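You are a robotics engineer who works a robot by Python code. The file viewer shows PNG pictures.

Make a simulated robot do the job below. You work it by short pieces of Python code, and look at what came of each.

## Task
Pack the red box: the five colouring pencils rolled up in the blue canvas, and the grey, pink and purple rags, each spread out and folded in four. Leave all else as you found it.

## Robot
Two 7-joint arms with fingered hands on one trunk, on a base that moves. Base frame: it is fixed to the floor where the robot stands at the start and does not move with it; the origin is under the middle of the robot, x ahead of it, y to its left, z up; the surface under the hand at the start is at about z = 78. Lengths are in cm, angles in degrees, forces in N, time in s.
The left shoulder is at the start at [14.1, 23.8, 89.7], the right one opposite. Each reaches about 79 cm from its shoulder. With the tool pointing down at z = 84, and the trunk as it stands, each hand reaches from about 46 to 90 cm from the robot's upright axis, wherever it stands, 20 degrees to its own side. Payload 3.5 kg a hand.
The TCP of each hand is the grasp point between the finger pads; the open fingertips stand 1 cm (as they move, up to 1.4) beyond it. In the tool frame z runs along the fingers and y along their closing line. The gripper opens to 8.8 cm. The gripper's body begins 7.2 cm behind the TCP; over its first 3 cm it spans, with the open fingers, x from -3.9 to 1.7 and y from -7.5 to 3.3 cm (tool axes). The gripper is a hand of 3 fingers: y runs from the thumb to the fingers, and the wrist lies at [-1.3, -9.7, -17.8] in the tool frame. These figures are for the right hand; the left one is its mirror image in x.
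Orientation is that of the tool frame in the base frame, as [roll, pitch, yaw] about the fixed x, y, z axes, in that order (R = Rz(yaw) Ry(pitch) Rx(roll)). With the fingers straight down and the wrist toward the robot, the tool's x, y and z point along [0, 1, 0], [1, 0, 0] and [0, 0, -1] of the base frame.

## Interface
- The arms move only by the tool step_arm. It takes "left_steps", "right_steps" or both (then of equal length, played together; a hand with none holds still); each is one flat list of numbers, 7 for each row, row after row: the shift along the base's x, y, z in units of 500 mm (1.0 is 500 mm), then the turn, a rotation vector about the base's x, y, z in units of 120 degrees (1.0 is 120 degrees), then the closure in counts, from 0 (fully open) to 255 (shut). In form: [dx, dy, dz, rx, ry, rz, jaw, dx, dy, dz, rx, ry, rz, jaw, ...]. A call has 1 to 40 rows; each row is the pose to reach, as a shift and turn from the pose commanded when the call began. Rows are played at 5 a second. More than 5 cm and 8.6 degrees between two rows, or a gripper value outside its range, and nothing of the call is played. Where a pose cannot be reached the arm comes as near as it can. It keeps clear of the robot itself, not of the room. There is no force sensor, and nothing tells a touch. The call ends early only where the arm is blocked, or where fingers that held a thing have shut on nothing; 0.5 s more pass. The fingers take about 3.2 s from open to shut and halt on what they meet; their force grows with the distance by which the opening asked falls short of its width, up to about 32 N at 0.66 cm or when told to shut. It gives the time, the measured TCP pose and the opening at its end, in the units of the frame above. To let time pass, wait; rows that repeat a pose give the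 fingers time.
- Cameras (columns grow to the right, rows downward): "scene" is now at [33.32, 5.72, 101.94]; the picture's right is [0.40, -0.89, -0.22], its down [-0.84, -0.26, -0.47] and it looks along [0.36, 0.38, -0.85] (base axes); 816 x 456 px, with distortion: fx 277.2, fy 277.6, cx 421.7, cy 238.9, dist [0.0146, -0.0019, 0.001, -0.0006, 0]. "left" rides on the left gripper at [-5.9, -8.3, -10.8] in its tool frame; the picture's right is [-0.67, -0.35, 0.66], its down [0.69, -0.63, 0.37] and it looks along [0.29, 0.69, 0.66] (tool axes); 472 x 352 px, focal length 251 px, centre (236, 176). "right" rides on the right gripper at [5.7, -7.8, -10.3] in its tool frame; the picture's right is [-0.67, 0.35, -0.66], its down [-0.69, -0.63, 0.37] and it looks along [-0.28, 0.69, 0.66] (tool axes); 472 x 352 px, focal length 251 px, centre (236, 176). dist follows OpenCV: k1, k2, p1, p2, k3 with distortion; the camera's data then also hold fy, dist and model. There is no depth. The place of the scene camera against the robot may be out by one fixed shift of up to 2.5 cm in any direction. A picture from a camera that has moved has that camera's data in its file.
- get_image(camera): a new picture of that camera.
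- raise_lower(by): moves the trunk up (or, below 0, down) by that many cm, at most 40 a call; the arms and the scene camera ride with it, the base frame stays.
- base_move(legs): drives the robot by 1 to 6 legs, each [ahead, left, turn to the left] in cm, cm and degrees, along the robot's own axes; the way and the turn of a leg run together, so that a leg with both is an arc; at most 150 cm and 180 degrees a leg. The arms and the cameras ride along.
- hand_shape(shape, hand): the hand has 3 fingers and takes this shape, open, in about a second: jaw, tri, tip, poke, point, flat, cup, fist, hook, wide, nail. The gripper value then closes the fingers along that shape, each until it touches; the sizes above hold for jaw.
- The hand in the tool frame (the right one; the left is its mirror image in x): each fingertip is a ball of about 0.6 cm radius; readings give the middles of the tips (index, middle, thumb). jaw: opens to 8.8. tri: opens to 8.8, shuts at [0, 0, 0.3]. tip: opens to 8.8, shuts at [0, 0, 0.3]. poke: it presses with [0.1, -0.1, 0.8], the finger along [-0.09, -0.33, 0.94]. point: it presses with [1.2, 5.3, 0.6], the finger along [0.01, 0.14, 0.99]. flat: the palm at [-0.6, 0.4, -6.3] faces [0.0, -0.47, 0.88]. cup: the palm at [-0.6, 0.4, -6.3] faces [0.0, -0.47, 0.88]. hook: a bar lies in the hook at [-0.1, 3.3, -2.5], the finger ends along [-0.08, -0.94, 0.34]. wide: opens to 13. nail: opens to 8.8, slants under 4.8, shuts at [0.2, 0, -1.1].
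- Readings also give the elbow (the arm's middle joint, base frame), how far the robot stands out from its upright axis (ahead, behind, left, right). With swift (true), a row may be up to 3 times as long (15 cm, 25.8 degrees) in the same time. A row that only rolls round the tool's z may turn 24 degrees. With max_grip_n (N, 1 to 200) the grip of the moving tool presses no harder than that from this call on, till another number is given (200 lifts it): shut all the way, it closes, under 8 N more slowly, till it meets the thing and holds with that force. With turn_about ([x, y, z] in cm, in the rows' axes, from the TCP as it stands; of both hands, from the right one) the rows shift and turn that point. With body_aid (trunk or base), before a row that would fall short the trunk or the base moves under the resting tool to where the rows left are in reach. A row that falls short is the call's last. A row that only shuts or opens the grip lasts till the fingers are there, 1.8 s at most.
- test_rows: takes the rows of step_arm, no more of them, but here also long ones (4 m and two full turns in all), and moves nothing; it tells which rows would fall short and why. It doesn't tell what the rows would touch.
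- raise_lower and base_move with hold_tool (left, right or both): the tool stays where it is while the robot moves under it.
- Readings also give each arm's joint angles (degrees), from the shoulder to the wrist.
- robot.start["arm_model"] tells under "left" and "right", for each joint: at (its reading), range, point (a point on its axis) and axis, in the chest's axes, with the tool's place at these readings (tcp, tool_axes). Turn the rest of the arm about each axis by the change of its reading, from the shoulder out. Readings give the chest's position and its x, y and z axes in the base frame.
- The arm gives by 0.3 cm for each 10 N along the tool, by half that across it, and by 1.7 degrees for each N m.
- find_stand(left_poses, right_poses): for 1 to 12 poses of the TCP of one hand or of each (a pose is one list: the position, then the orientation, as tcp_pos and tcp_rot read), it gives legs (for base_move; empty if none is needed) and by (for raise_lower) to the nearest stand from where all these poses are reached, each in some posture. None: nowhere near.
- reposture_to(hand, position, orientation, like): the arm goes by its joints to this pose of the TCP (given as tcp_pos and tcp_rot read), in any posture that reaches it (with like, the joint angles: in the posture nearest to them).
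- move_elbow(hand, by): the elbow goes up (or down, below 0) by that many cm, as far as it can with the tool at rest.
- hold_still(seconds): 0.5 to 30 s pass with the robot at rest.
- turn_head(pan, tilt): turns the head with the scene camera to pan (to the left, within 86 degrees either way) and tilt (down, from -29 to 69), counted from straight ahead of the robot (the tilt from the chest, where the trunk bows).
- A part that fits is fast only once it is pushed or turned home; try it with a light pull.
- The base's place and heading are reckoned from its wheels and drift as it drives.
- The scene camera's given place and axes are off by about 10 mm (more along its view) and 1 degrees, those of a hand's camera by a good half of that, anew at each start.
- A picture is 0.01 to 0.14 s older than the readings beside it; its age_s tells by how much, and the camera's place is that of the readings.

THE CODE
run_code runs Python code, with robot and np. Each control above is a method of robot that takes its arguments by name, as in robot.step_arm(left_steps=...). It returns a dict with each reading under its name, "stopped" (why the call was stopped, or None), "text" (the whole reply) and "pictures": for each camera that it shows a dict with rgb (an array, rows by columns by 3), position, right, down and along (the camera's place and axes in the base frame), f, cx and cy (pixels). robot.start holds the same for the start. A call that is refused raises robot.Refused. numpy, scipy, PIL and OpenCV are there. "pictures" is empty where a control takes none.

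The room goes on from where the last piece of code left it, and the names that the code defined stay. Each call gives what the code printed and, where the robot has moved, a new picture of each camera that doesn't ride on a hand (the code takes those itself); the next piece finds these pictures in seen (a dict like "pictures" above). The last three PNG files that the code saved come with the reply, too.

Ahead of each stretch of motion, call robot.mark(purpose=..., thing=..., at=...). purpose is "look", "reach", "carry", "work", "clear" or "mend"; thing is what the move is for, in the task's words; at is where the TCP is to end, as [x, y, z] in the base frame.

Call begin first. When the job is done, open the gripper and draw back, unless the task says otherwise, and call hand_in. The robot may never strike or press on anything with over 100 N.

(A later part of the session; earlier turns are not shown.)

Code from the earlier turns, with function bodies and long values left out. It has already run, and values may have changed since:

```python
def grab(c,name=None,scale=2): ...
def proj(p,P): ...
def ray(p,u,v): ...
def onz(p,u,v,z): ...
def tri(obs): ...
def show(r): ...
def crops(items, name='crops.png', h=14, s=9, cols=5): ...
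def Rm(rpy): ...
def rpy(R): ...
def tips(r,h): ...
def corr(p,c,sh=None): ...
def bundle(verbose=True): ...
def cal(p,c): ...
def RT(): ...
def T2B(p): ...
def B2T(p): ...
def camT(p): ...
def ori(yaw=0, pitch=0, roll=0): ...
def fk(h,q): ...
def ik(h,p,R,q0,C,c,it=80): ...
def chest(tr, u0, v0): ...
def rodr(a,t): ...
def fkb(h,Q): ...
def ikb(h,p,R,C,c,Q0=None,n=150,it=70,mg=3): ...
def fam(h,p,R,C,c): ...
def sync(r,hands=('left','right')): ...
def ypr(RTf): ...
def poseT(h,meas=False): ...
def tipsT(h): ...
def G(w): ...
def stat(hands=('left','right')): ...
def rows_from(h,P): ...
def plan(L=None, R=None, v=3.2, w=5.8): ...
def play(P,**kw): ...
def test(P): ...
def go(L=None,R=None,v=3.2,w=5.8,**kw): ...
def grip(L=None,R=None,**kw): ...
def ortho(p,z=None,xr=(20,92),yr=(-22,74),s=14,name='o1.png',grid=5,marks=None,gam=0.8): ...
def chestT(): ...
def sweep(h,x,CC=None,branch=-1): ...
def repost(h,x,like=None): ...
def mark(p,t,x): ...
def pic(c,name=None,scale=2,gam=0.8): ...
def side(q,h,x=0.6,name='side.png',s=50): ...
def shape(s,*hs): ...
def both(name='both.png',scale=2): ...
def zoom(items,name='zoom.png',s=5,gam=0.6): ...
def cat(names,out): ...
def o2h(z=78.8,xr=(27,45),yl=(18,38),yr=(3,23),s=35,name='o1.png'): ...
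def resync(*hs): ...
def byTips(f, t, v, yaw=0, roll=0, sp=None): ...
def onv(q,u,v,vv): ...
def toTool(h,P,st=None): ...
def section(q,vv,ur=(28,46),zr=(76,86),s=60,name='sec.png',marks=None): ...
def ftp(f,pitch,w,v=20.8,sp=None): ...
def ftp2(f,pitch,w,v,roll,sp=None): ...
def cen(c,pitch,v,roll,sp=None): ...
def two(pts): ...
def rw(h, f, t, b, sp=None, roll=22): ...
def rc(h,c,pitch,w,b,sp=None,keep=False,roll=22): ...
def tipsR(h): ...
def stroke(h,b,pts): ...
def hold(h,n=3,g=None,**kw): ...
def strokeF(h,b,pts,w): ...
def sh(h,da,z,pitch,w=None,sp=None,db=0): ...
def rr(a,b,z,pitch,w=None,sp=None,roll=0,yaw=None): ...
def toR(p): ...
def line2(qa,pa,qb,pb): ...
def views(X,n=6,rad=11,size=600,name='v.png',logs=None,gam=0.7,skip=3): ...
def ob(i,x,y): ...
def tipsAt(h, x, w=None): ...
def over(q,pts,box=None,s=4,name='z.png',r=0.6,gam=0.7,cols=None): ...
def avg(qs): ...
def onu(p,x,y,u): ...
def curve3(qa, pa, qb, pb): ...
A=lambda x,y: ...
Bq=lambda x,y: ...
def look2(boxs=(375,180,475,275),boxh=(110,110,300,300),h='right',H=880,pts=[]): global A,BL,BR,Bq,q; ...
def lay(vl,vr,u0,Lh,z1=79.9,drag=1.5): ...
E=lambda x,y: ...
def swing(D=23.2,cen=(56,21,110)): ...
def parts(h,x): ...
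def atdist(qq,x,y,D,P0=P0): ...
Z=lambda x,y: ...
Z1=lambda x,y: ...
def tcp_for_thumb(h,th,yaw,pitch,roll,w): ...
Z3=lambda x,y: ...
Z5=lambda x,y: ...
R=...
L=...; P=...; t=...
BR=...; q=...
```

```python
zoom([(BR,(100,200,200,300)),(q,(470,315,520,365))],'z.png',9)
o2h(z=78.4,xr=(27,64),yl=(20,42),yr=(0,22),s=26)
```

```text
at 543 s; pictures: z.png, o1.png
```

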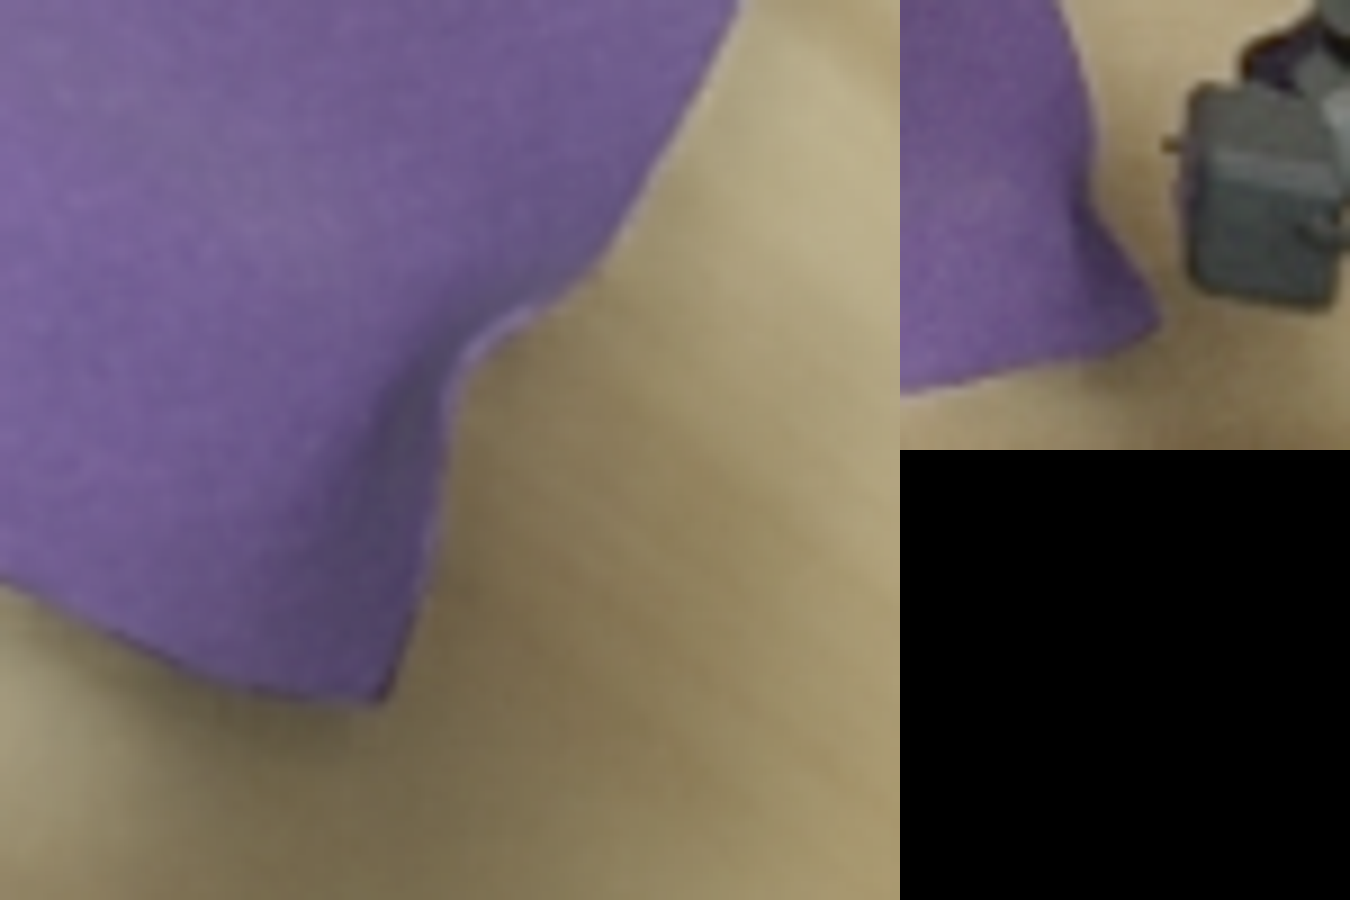

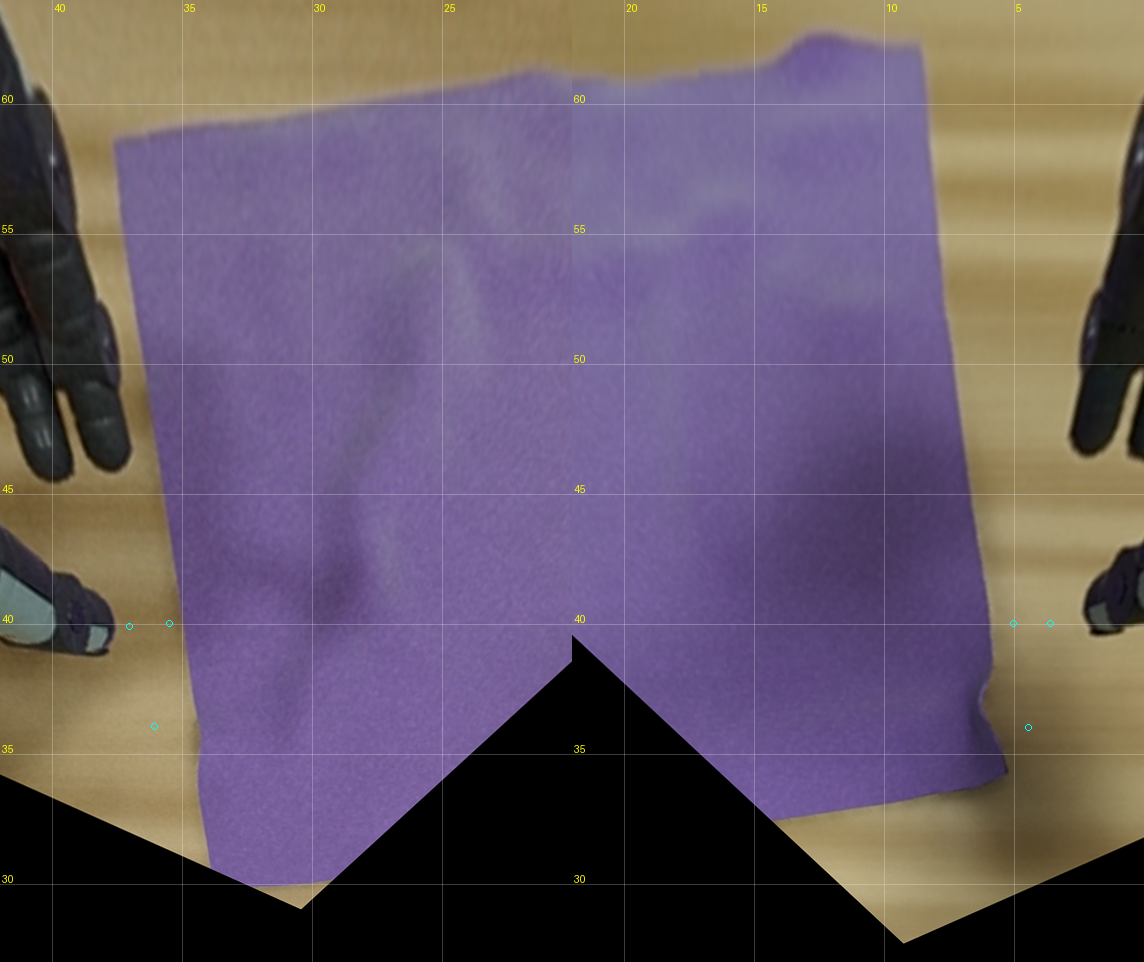

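```python
A=np.radians(7.6);a_=np.array([np.cos(A),np.sin(A)]);b_=np.array([-np.sin(A),np.cos(A)])
FL=np.array([58.7,37.6]);FR=np.array([62.3,8.6]);NL=np.array([29.9,33.75]);NR=np.array([33.8,5.1])
def W(p,da,db,z,yaw,pit,rol,w=None,s=None):
    x=p+da*a_+db*b_;r=(round(x[0],2),round(x[1],2),z,yaw,pit,rol,w)
    return r if s is None else r+(s,)
def tw(L=None,R=None):
    P={h:np.array([list(x[:6])+[150] for x in X],float) for h,X in(('left',L),('right',R)) if X is not None}
    t=test(P);return t.split('left fingertips')[0].split('right fingertips')[0]
for pit,rol,yw in((32,-20,4),(26,-20,4),(26,-20,-4),(20,-22,0)):
    L=[W(FL,-1.4,-1.8,78.7,7.6,.5,0),W(FL,-8,-1.8,85,7,10,-5),W(FL,-14,-1.8,88,6,20,-12),W(NL,7,-1.8,85,yw,pit,rol),W(NL,3.3,-1.8,80.4,yw,pit,rol),W(NL,1,-1.6,80.1,yw,pit-12,rol+2),W(NL,-1,-1.4,80,yw,pit-22,rol+2)]
    R=[W(FR,-1.4,1.8,78.7,7.6,.5,0),W(FR,-8,1.8,85,7,10,5),W(FR,-14,1.8,88,8,20,12),W(NR,7,1.8,85,10,33,20),W(NR,3.3,1.8,80.4,10,32,20),W(NR,1,1.8,80.2,10,24,17),W(NR,-1,1.8,80.2,10,17,15)]
    print(pit,rol,yw,tw(L,R))
# fold 2
L=[(40,30,86,-30,0,0),(38,20,86,-60,0,0),W(NR,1.8,1.4,82,-82,-1.3,0),W(NR,1.8,1.4,78.7,-82,-1.3,0),W(NR,1.8,8,85,-82,5,0),W(NR,1.8,14,88,-82,12,0),W(NL,1.8,-4,81.1,-82,19,0),W(NL,1.8,0,80.6,-82,3,0)]
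R=[(44,4,86,30,0,0),(46,4,86,60,0,0),W(NR,12,1.4,82,97,3,0),W(NR,12,1.4,78.6,97,3,0),W(NR,12,8,85,97,-5,0),W(NR,12,14,88,97,-12,0),W(NL,12,-4,81.1,97,-22,0),W(NL,12,0,80.6,97,-3,0)]
print('L',tw(L));print('R',tw(None,R));print('both',tw(L,R))
```

```text
32 -20 4 every row is in reach

26 -20 4 every row is in reach

26 -20 -4 every row is in reach

20 -22 0 every row is in reach

L every row is in reach

R every row is in reach

both every row is in reach
at 543 s; pictures: scene
```

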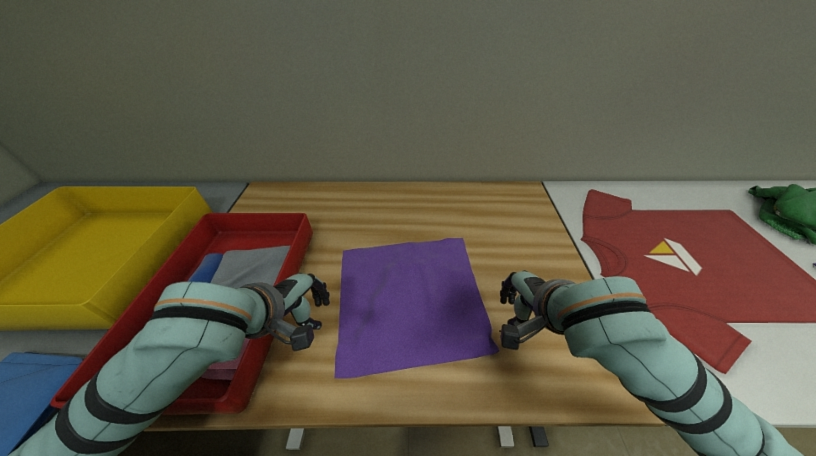

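```python
L=[(50,35.8,85.5,5,1,-3,2.8),W(FL,-1.4,-1.8,81.5,7.6,.5,0,2.8,2.2)]
R=[(52,8,85.5,5,1,1,2.8),W(FR,-1.4,1.8,81.5,7.6,.5,0,2.8,2.2)]
P=plan(L,R);t=test(P);print(t[:60])
if t.startswith('every'):
    mark('reach','purple rag',L[-1]);play(P)
    stat();BL,BR=both('b.png')
    o2h(z=78.3,xr=(51,67),yl=(27,43),yr=(3,19),s=45)
    print(tipsT('left'),tipsT('right'))
```

```text
every row is in reach
left fingertips at the last pose, as n
left meas [57.51 35.7  81.48  7.6   0.5   0.2 ] cmd [57.55 35.63 81.5   7.6   0.5   0.  ] w 2.65 q [ 54.  29. -31.  85.  48. -96.  76.] elb [25. 52. 94.]
right meas [60.67 10.15 81.52  7.6   0.6   0.  ] cmd [60.67 10.2  81.5   7.6   0.5   0.  ] w 2.61 q [ 61.  23. -34.  71.  49. -83.  58.] elb [28. -9. 95.]
t 545.5 trunk [-19.4, 26.0] stopped None
[[59.58 35.45 81.17]
 [59.25 36.97 81.16]
 [55.58 35.5  81.1 ]] [[62.57 10.93 81.15]
 [62.75  9.55 81.27]
 [58.67  9.84 81.27]]
at 546 s; pictures: scene, b.png, o1.png
```

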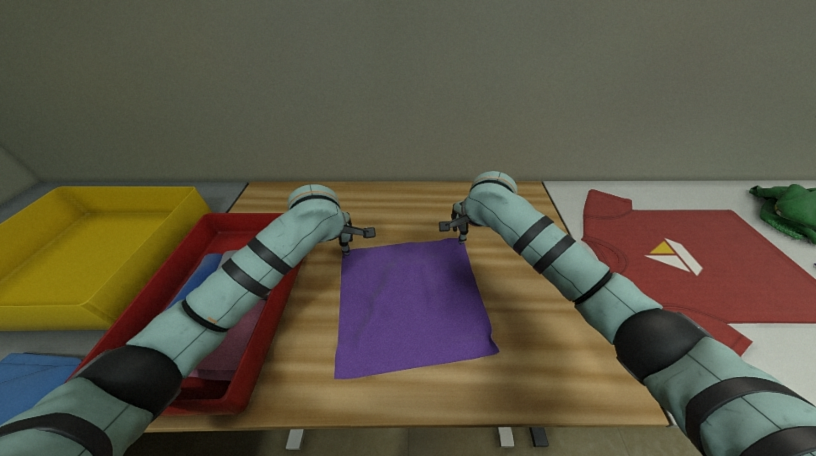

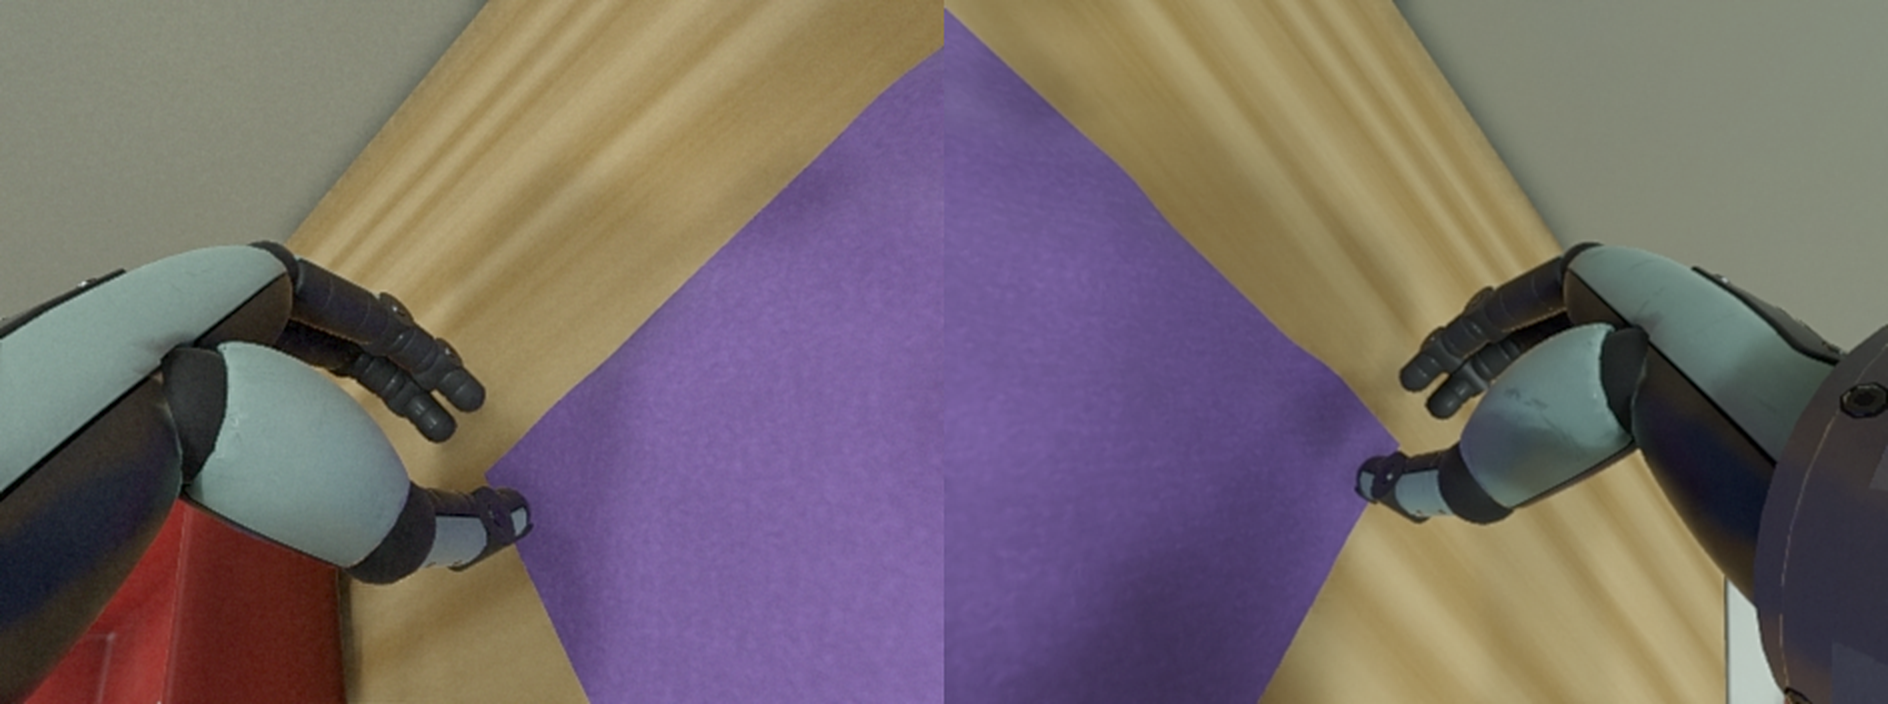

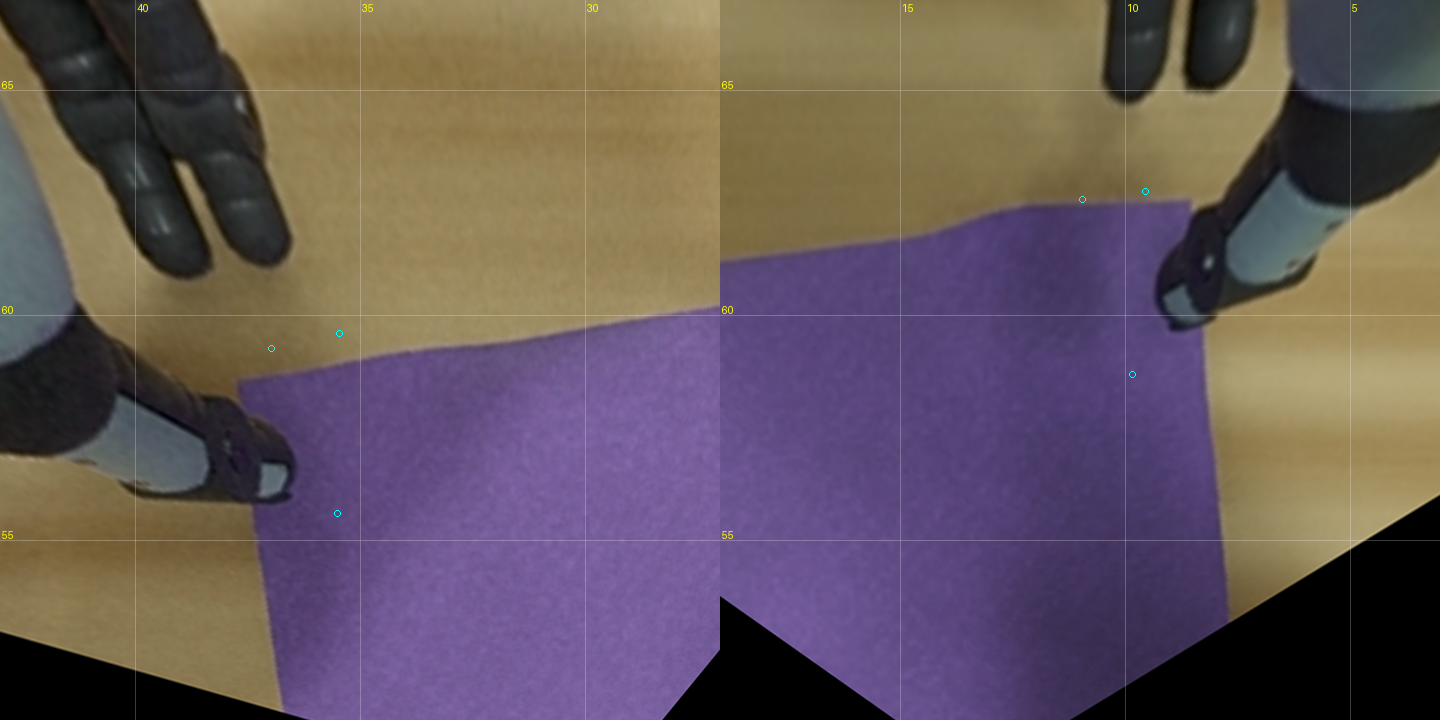

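```python
FL=np.array([58.6,37.65]);FR=np.array([62.65,8.6])
mark('reach','purple rag',W(FL,-1.4,-1.8,78.62,0,0,0))
go([W(FL,-1.35,-1.8,79.6,7.6,.5,0,2.8,1.5),W(FL,-1.35,-1.8,78.62,7.6,.5,0,2.8,.7)],[W(FR,-1.35,1.8,79.6,6,.5,0,2.8,1.5),W(FR,-1.35,1.8,78.62,6,.5,0,2.8,.7)])
print(tipsT('left'),tipsT('right'))
mark('work','purple rag',W(FL,-2,-1.8,78.62,0,0,0))
go([W(FL,-1.95,-1.8,78.62,7.6,.5,0,1.5)],[W(FR,-1.95,1.8,78.62,6,.5,0,1.5)],max_grip_n=20)
grip(L=0,R=0,max_grip_n=20)
stat()
mark('work','purple rag',W(FL,-4,-1.8,82.5,0,0,0))
go([W(FL,-2.3,-1.8,80,7.6,2,0,None,1.0),W(FL,-4,-1.8,82.5,7.6,6,-3,None,1.6)],[W(FR,-2.3,1.8,80,6,2,0,None,1.0),W(FR,-4,1.8,82.5,7,6,3,None,1.6)])
stat();BL,BR=both('b.png')
```

```text
[[59.45 35.45 78.75]
 [59.12 36.97 78.74]
 [55.5  35.57 78.8 ]] [[62.89 10.92 78.67]
 [63.02  9.53 78.79]
 [59.12 10.   78.78]]
left meas [56.92 35.63 78.93  7.7   0.7   0.1 ] cmd [56.91 35.61 78.62  7.6   0.5   0.  ] w 0.82 q [ 51.  28. -32.  84.  45. -92.  76.] elb [24. 52. 92.]
right meas [60.51 10.06 78.88  5.8   0.7   0.1 ] cmd [60.48 10.13 78.62  6.    0.5  -0.  ] w 0.82 q [ 60.  21. -35.  68.  45. -79.  58.] elb [27. -9. 94.]
t 548.5 trunk [-19.4, 26.0] stopped None
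left meas [54.87 35.39 82.51  7.84  5.99 -3.22] cmd [54.87 35.34 82.5   7.6   6.   -3.  ] w 0.43 q [ 48.  32. -31.  97.  44. -96.  81.] elb [22. 55. 92.]
right meas [58.4   9.74 82.5   7.11  5.89  2.81] cmd [58.45  9.86 82.5   7.    6.    3.  ] w 0.35 q [ 55.  27. -34.  84.  46. -83.  63.] elb [ 25. -12.  94.]
t 549.9 trunk [-19.4, 26.0] stopped None
at 550 s; pictures: scene, b.png
```

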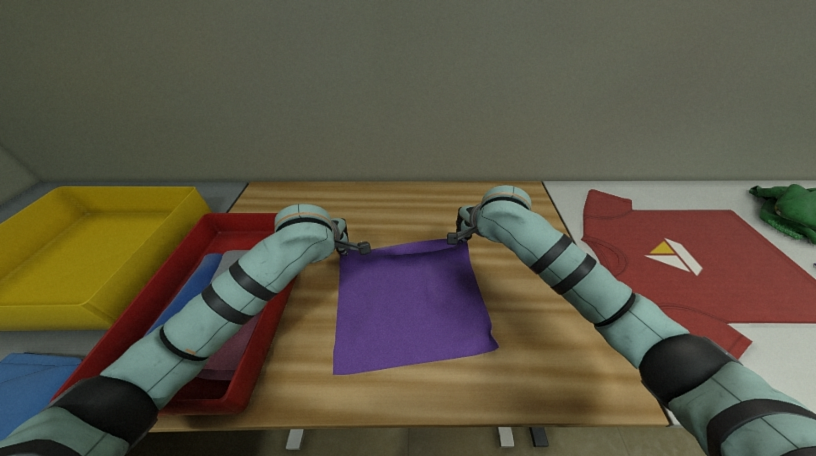

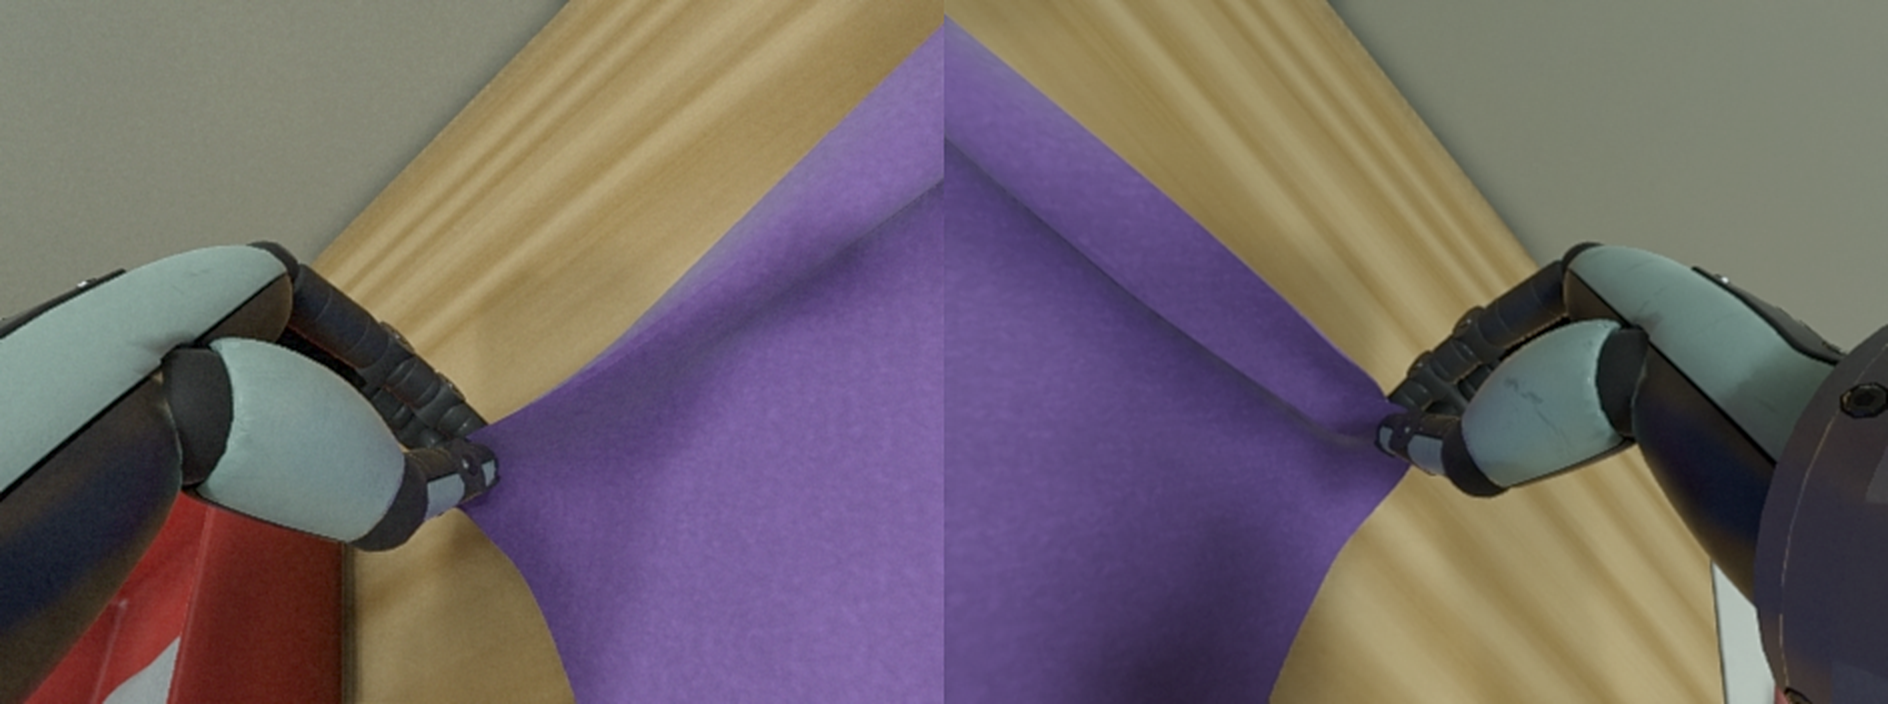

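```python
NL=np.array([30.5,34.1]);NR=np.array([34.2,5.2])
L=[W(FL,-9,-1.9,86.6,7,14,-9,None,2.4),W(FL,-14.5,-1.9,88,6,23,-14,None,2.4),W(NL,8,-1.7,86,4,32,-19,None,2.4),W(NL,4.6,-1.7,82.8,4,34,-20,None,1.8)]
R=[W(FR,-9,1.8,86.6,8,14,9,None,2.4),W(FR,-14.5,1.8,88,9,23,14,None,2.4),W(NR,8,1.7,86,10,32,19,None,2.4),W(NR,4.6,1.7,82.8,11,34,20,None,1.8)]
for l,r in zip(L,R): print(l[:3],r[:3],np.hypot(l[0]-r[0],l[1]-r[1]).round(2))
P=plan(L,R);t=test(P);print(t[:200],parts('left',L[-1]))
if t.startswith('every'):
    mark('work','purple rag',L[-1]);play(P)
    stat();q=pic('scene');BL,BR=both('b.png')
    ortho(q,z=78.4,xr=(24,56),yr=(-2,46),s=26,name='o2.png')
    o2h(z=78.3,xr=(26,44),yl=(22,40),yr=(0,18),s=40)
```

```text
(np.float64(49.93), np.float64(34.58), 86.6) (np.float64(53.49), np.float64(9.19), 86.6) 25.64
(np.float64(44.48), np.float64(33.85), 88) (np.float64(48.04), np.float64(8.47), 88) 25.63
(np.float64(38.65), np.float64(33.47), 86) (np.float64(41.9), np.float64(7.94), 86) 25.74
(np.float64(35.28), np.float64(33.02), 82.8) (np.float64(38.53), np.float64(7.49), 82.8) 25.74
every row is in reach
left fingertips at the last pose, as now bent (base frame): [[28.3, 39.8, 83.0], [28.0, 40.8, 82.6], [27.3, 39.7, 82.5]]
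right fingertips at the last pose, as now bent (base fram {'cam': [21.8, 30.2, 88.2], 'wrist': [17.7, 39.1, 90.9], 'b1': [34.6, 39.1, 89.1], 'b2': [25.6, 38.5, 83.1], 'b3': [24.9, 33.2, 84.7], 'thb': [27.6, 32.3, 84.1], 'pip': [37.9, 36.5, 88.4]}
left meas [ 35.2   33.08  82.74   4.02  33.87 -19.76] cmd [ 35.28  33.02  82.8    4.    34.   -20.  ] w 0.39 q [  5.  42. -39. 138. -13. -63.  94.] elb [ 1. 62. 87.]
right meas [38.48  7.48 82.8  11.24 33.97 19.78] cmd [38.53  7.49 82.8  11.   34.   20.  ] w 0.23 q [  6.  39. -27. 130.  12. -41.  59.] elb [  2. -22.  86.]
t 552.8 trunk [-19.4, 26.0] stopped None
at 553 s; pictures: scene, b.png, o2.png, o1.png
```

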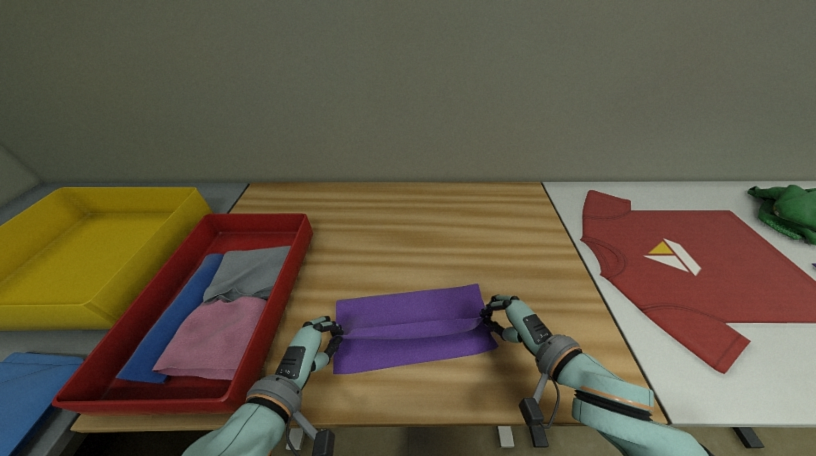

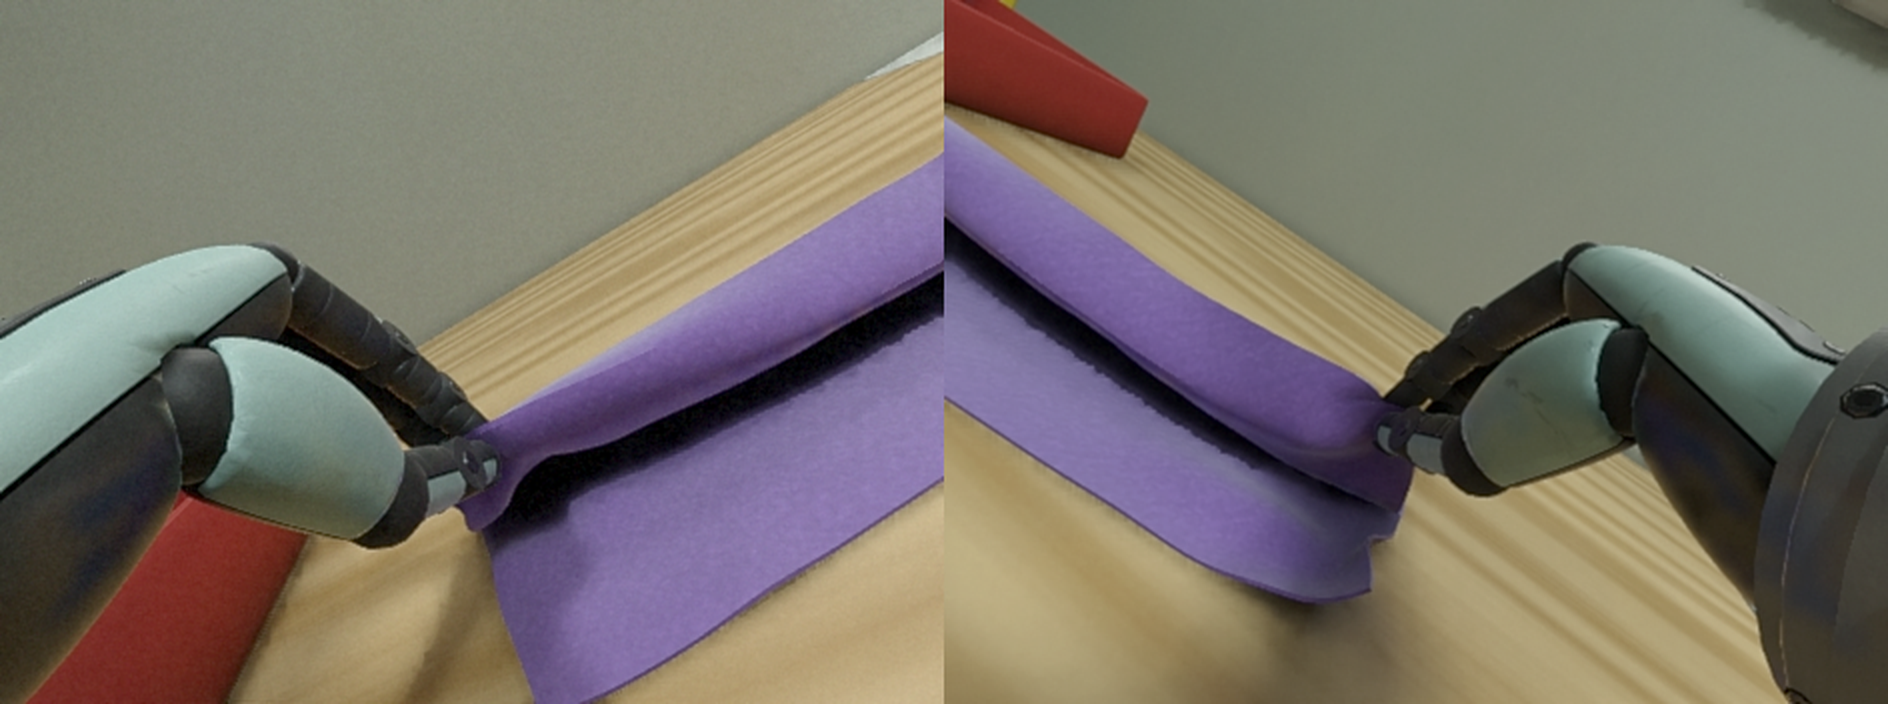

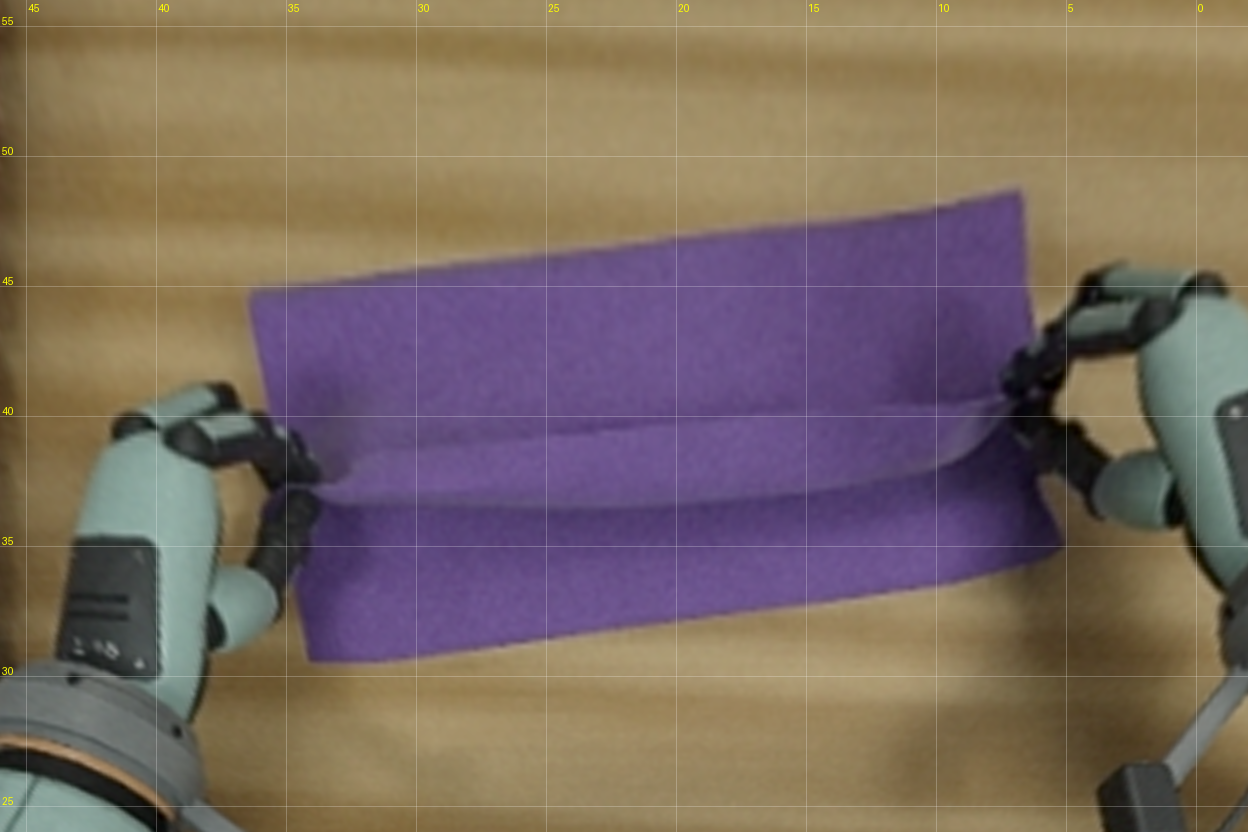

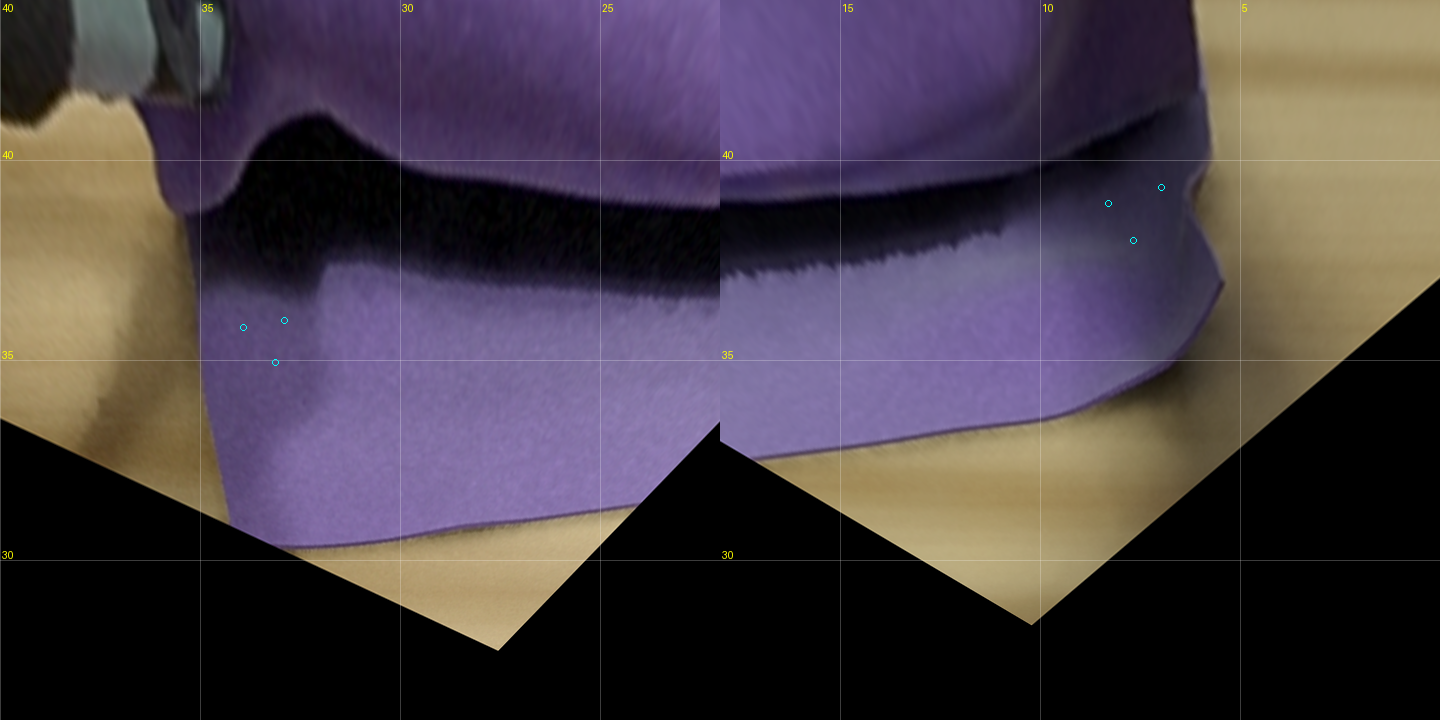

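```python
NL=np.array([30.3,34.2]);NR=np.array([33.9,5.15])
L1=[W(NL,3.5,-1.7,80.4,4,32,-20,None,1.2)];R1=[W(NR,3.5,1.7,80.4,11,32,20,None,1.2)]
L2=[W(NL,3.3,-1.7,80.5,4,31,-20,2.0,1.2),W(NL,1.0,-1.6,80.2,4,21,-18,2.0,1.2),W(NL,-1.1,-1.4,80.0,4,11,-18,2.0,1.2),W(NL,-.6,-1,82,2,5,-20,2.4,1.8)]
R2=[W(NR,3.3,1.7,80.5,11,31,20,2.0,1.2),W(NR,1.0,1.7,80.2,11,23,17,2.0,1.2),W(NR,-1.1,1.6,80.0,11,15,15,2.0,1.2),W(NR,-.8,1.2,82,14,10,14,2.4,1.8)]
for l,r in zip(L2,R2):print(tipsAt('left',l).round(1).tolist(),tipsAt('right',r).round(1).tolist())
L2.append((35,33,85.5,-10,2,-12,2.8,2.5));R2.append((38,4.5,85.5,25,4,8,2.8,2.5))
P=plan(L1+L2,R1+R2);t=test(P);print(t[:300])
if t.startswith('every'):
    mark('work','purple rag',L2[2]);play(P)
    stat();q=pic('scene');BL,BR=both('b.png')
    ortho(q,z=78.6,xr=(24,56),yr=(-2,46),s=26,name='o2.png')
    o2h(z=78.6,xr=(26,52),yl=(20,40),yr=(0,20),s=36)
```

```text
[[35.3, 32.5, 81.2], [35.4, 33.9, 80.8], [32.5, 32.8, 79.4]] [[38.2, 8.1, 81.2], [38.7, 6.8, 80.8], [35.7, 7.1, 79.4]]
[[33.1, 32.3, 80.7], [33.1, 33.7, 80.3], [30.1, 32.6, 79.4]] [[36.1, 7.8, 80.7], [36.5, 6.5, 80.3], [33.3, 6.8, 79.3]]
[[31.0, 32.2, 80.2], [31.0, 33.6, 79.8], [27.8, 32.5, 79.5]] [[34.1, 7.4, 80.3], [34.4, 6.1, 79.9], [31.1, 6.4, 79.3]]
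[[31.7, 32.6, 82.0], [31.7, 34.0, 81.6], [28.0, 33.0, 81.6]] [[34.6, 7.2, 82.1], [35.0, 5.9, 81.8], [31.2, 5.9, 81.4]]
left hand would fall short: row 10, 11, 12, 13 (row 10: joint 4 at its end (1 is at the shoulder); short by 1.0 cm and 5.0 degrees; another posture of the arm reaches the last pose; with body_aid the robot looks for a place from which the rows are in reach)
left fingertips at the last pose, as now b
at 553 s; pictures: scene
```

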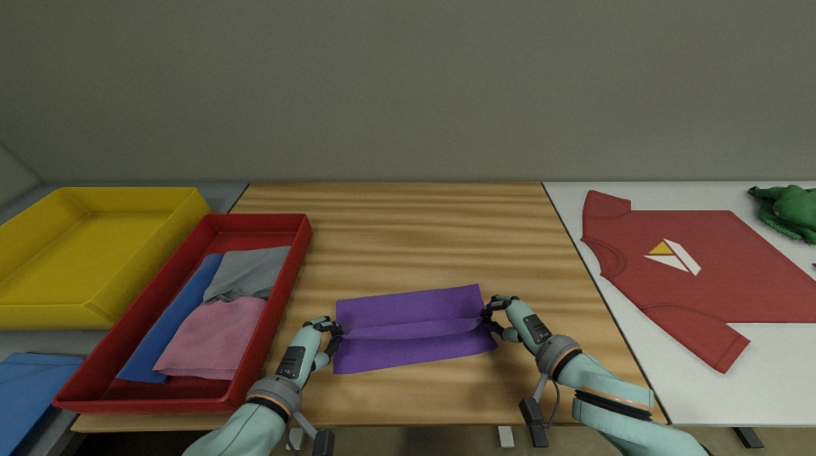

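```python
for y,r,e in((4,-20,(38,32,84.5,-15,0,-18,2.8,2.5)),(0,-22,(39,32,84.5,-15,0,-20,2.8,2.5)),(-4,-25,(40,32,84.5,-18,0,-20,2.8,2.5))):
    L2=[W(NL,3.3,-1.7,80.5,4,30,-20,2.0,1.2),W(NL,1.0,-1.6,80.2,(4+y)/2,20,-20,2.0,1.2),W(NL,-.9,-1.4,80.0,y,10,r,2.0,1.2),W(NL,.3,-1,81.8,y-3,4,r-2,2.4,1.8),e]
    P=plan(L1+L2,R1+R2);t=test(P);print(t[:200],parts('left',L2[2]))
    if t.startswith('every'):break
if t.startswith('every'):
    mark('work','purple rag',L2[2]);play(P)
    stat();q=pic('scene');BL,BR=both('b.png')
    ortho(q,z=78.6,xr=(24,56),yr=(-2,46),s=26,name='o2.png')
    o2h(z=78.6,xr=(26,52),yl=(20,40),yr=(0,20),s=36)
```

```text
every row is in reach
left fingertips at the last pose, as now bent (base frame): [[31.1, 39.1, 84.2], [30.9, 40.1, 84.0], [30.0, 39.4, 84.4]]
right fingertips at the last pose, as now bent (base fram {'cam': [19.5, 30.1, 90.5], 'wrist': [16.7, 39.1, 94.4], 'b1': [31.5, 39.0, 85.9], 'b2': [20.9, 38.2, 84.0], 'b3': [20.9, 32.9, 85.9], 'thb': [23.1, 32.1, 84.3], 'pip': [34.2, 36.3, 84.0]}
left meas [ 38.03  32.02  84.5  -14.8   -0.   -18.1 ] cmd [ 38.   32.   84.5 -15.   -0.  -18. ] w 2.61 q [  22.   20.   -9.  129.   69. -113.   63.] elb [10. 52. 84.]
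right meas [38.03  4.44 85.49 25.03  4.06  8.02] cmd [38.   4.5 85.5 25.   4.   8. ] w 2.69 q [ 30.  52. -26. 132.  68. -86.  62.] elb [ 14. -26.  94.]
t 556.8 trunk [-19.4, 26.0] stopped None
at 557 s; pictures: scene, b.png, o2.png, o1.png
```

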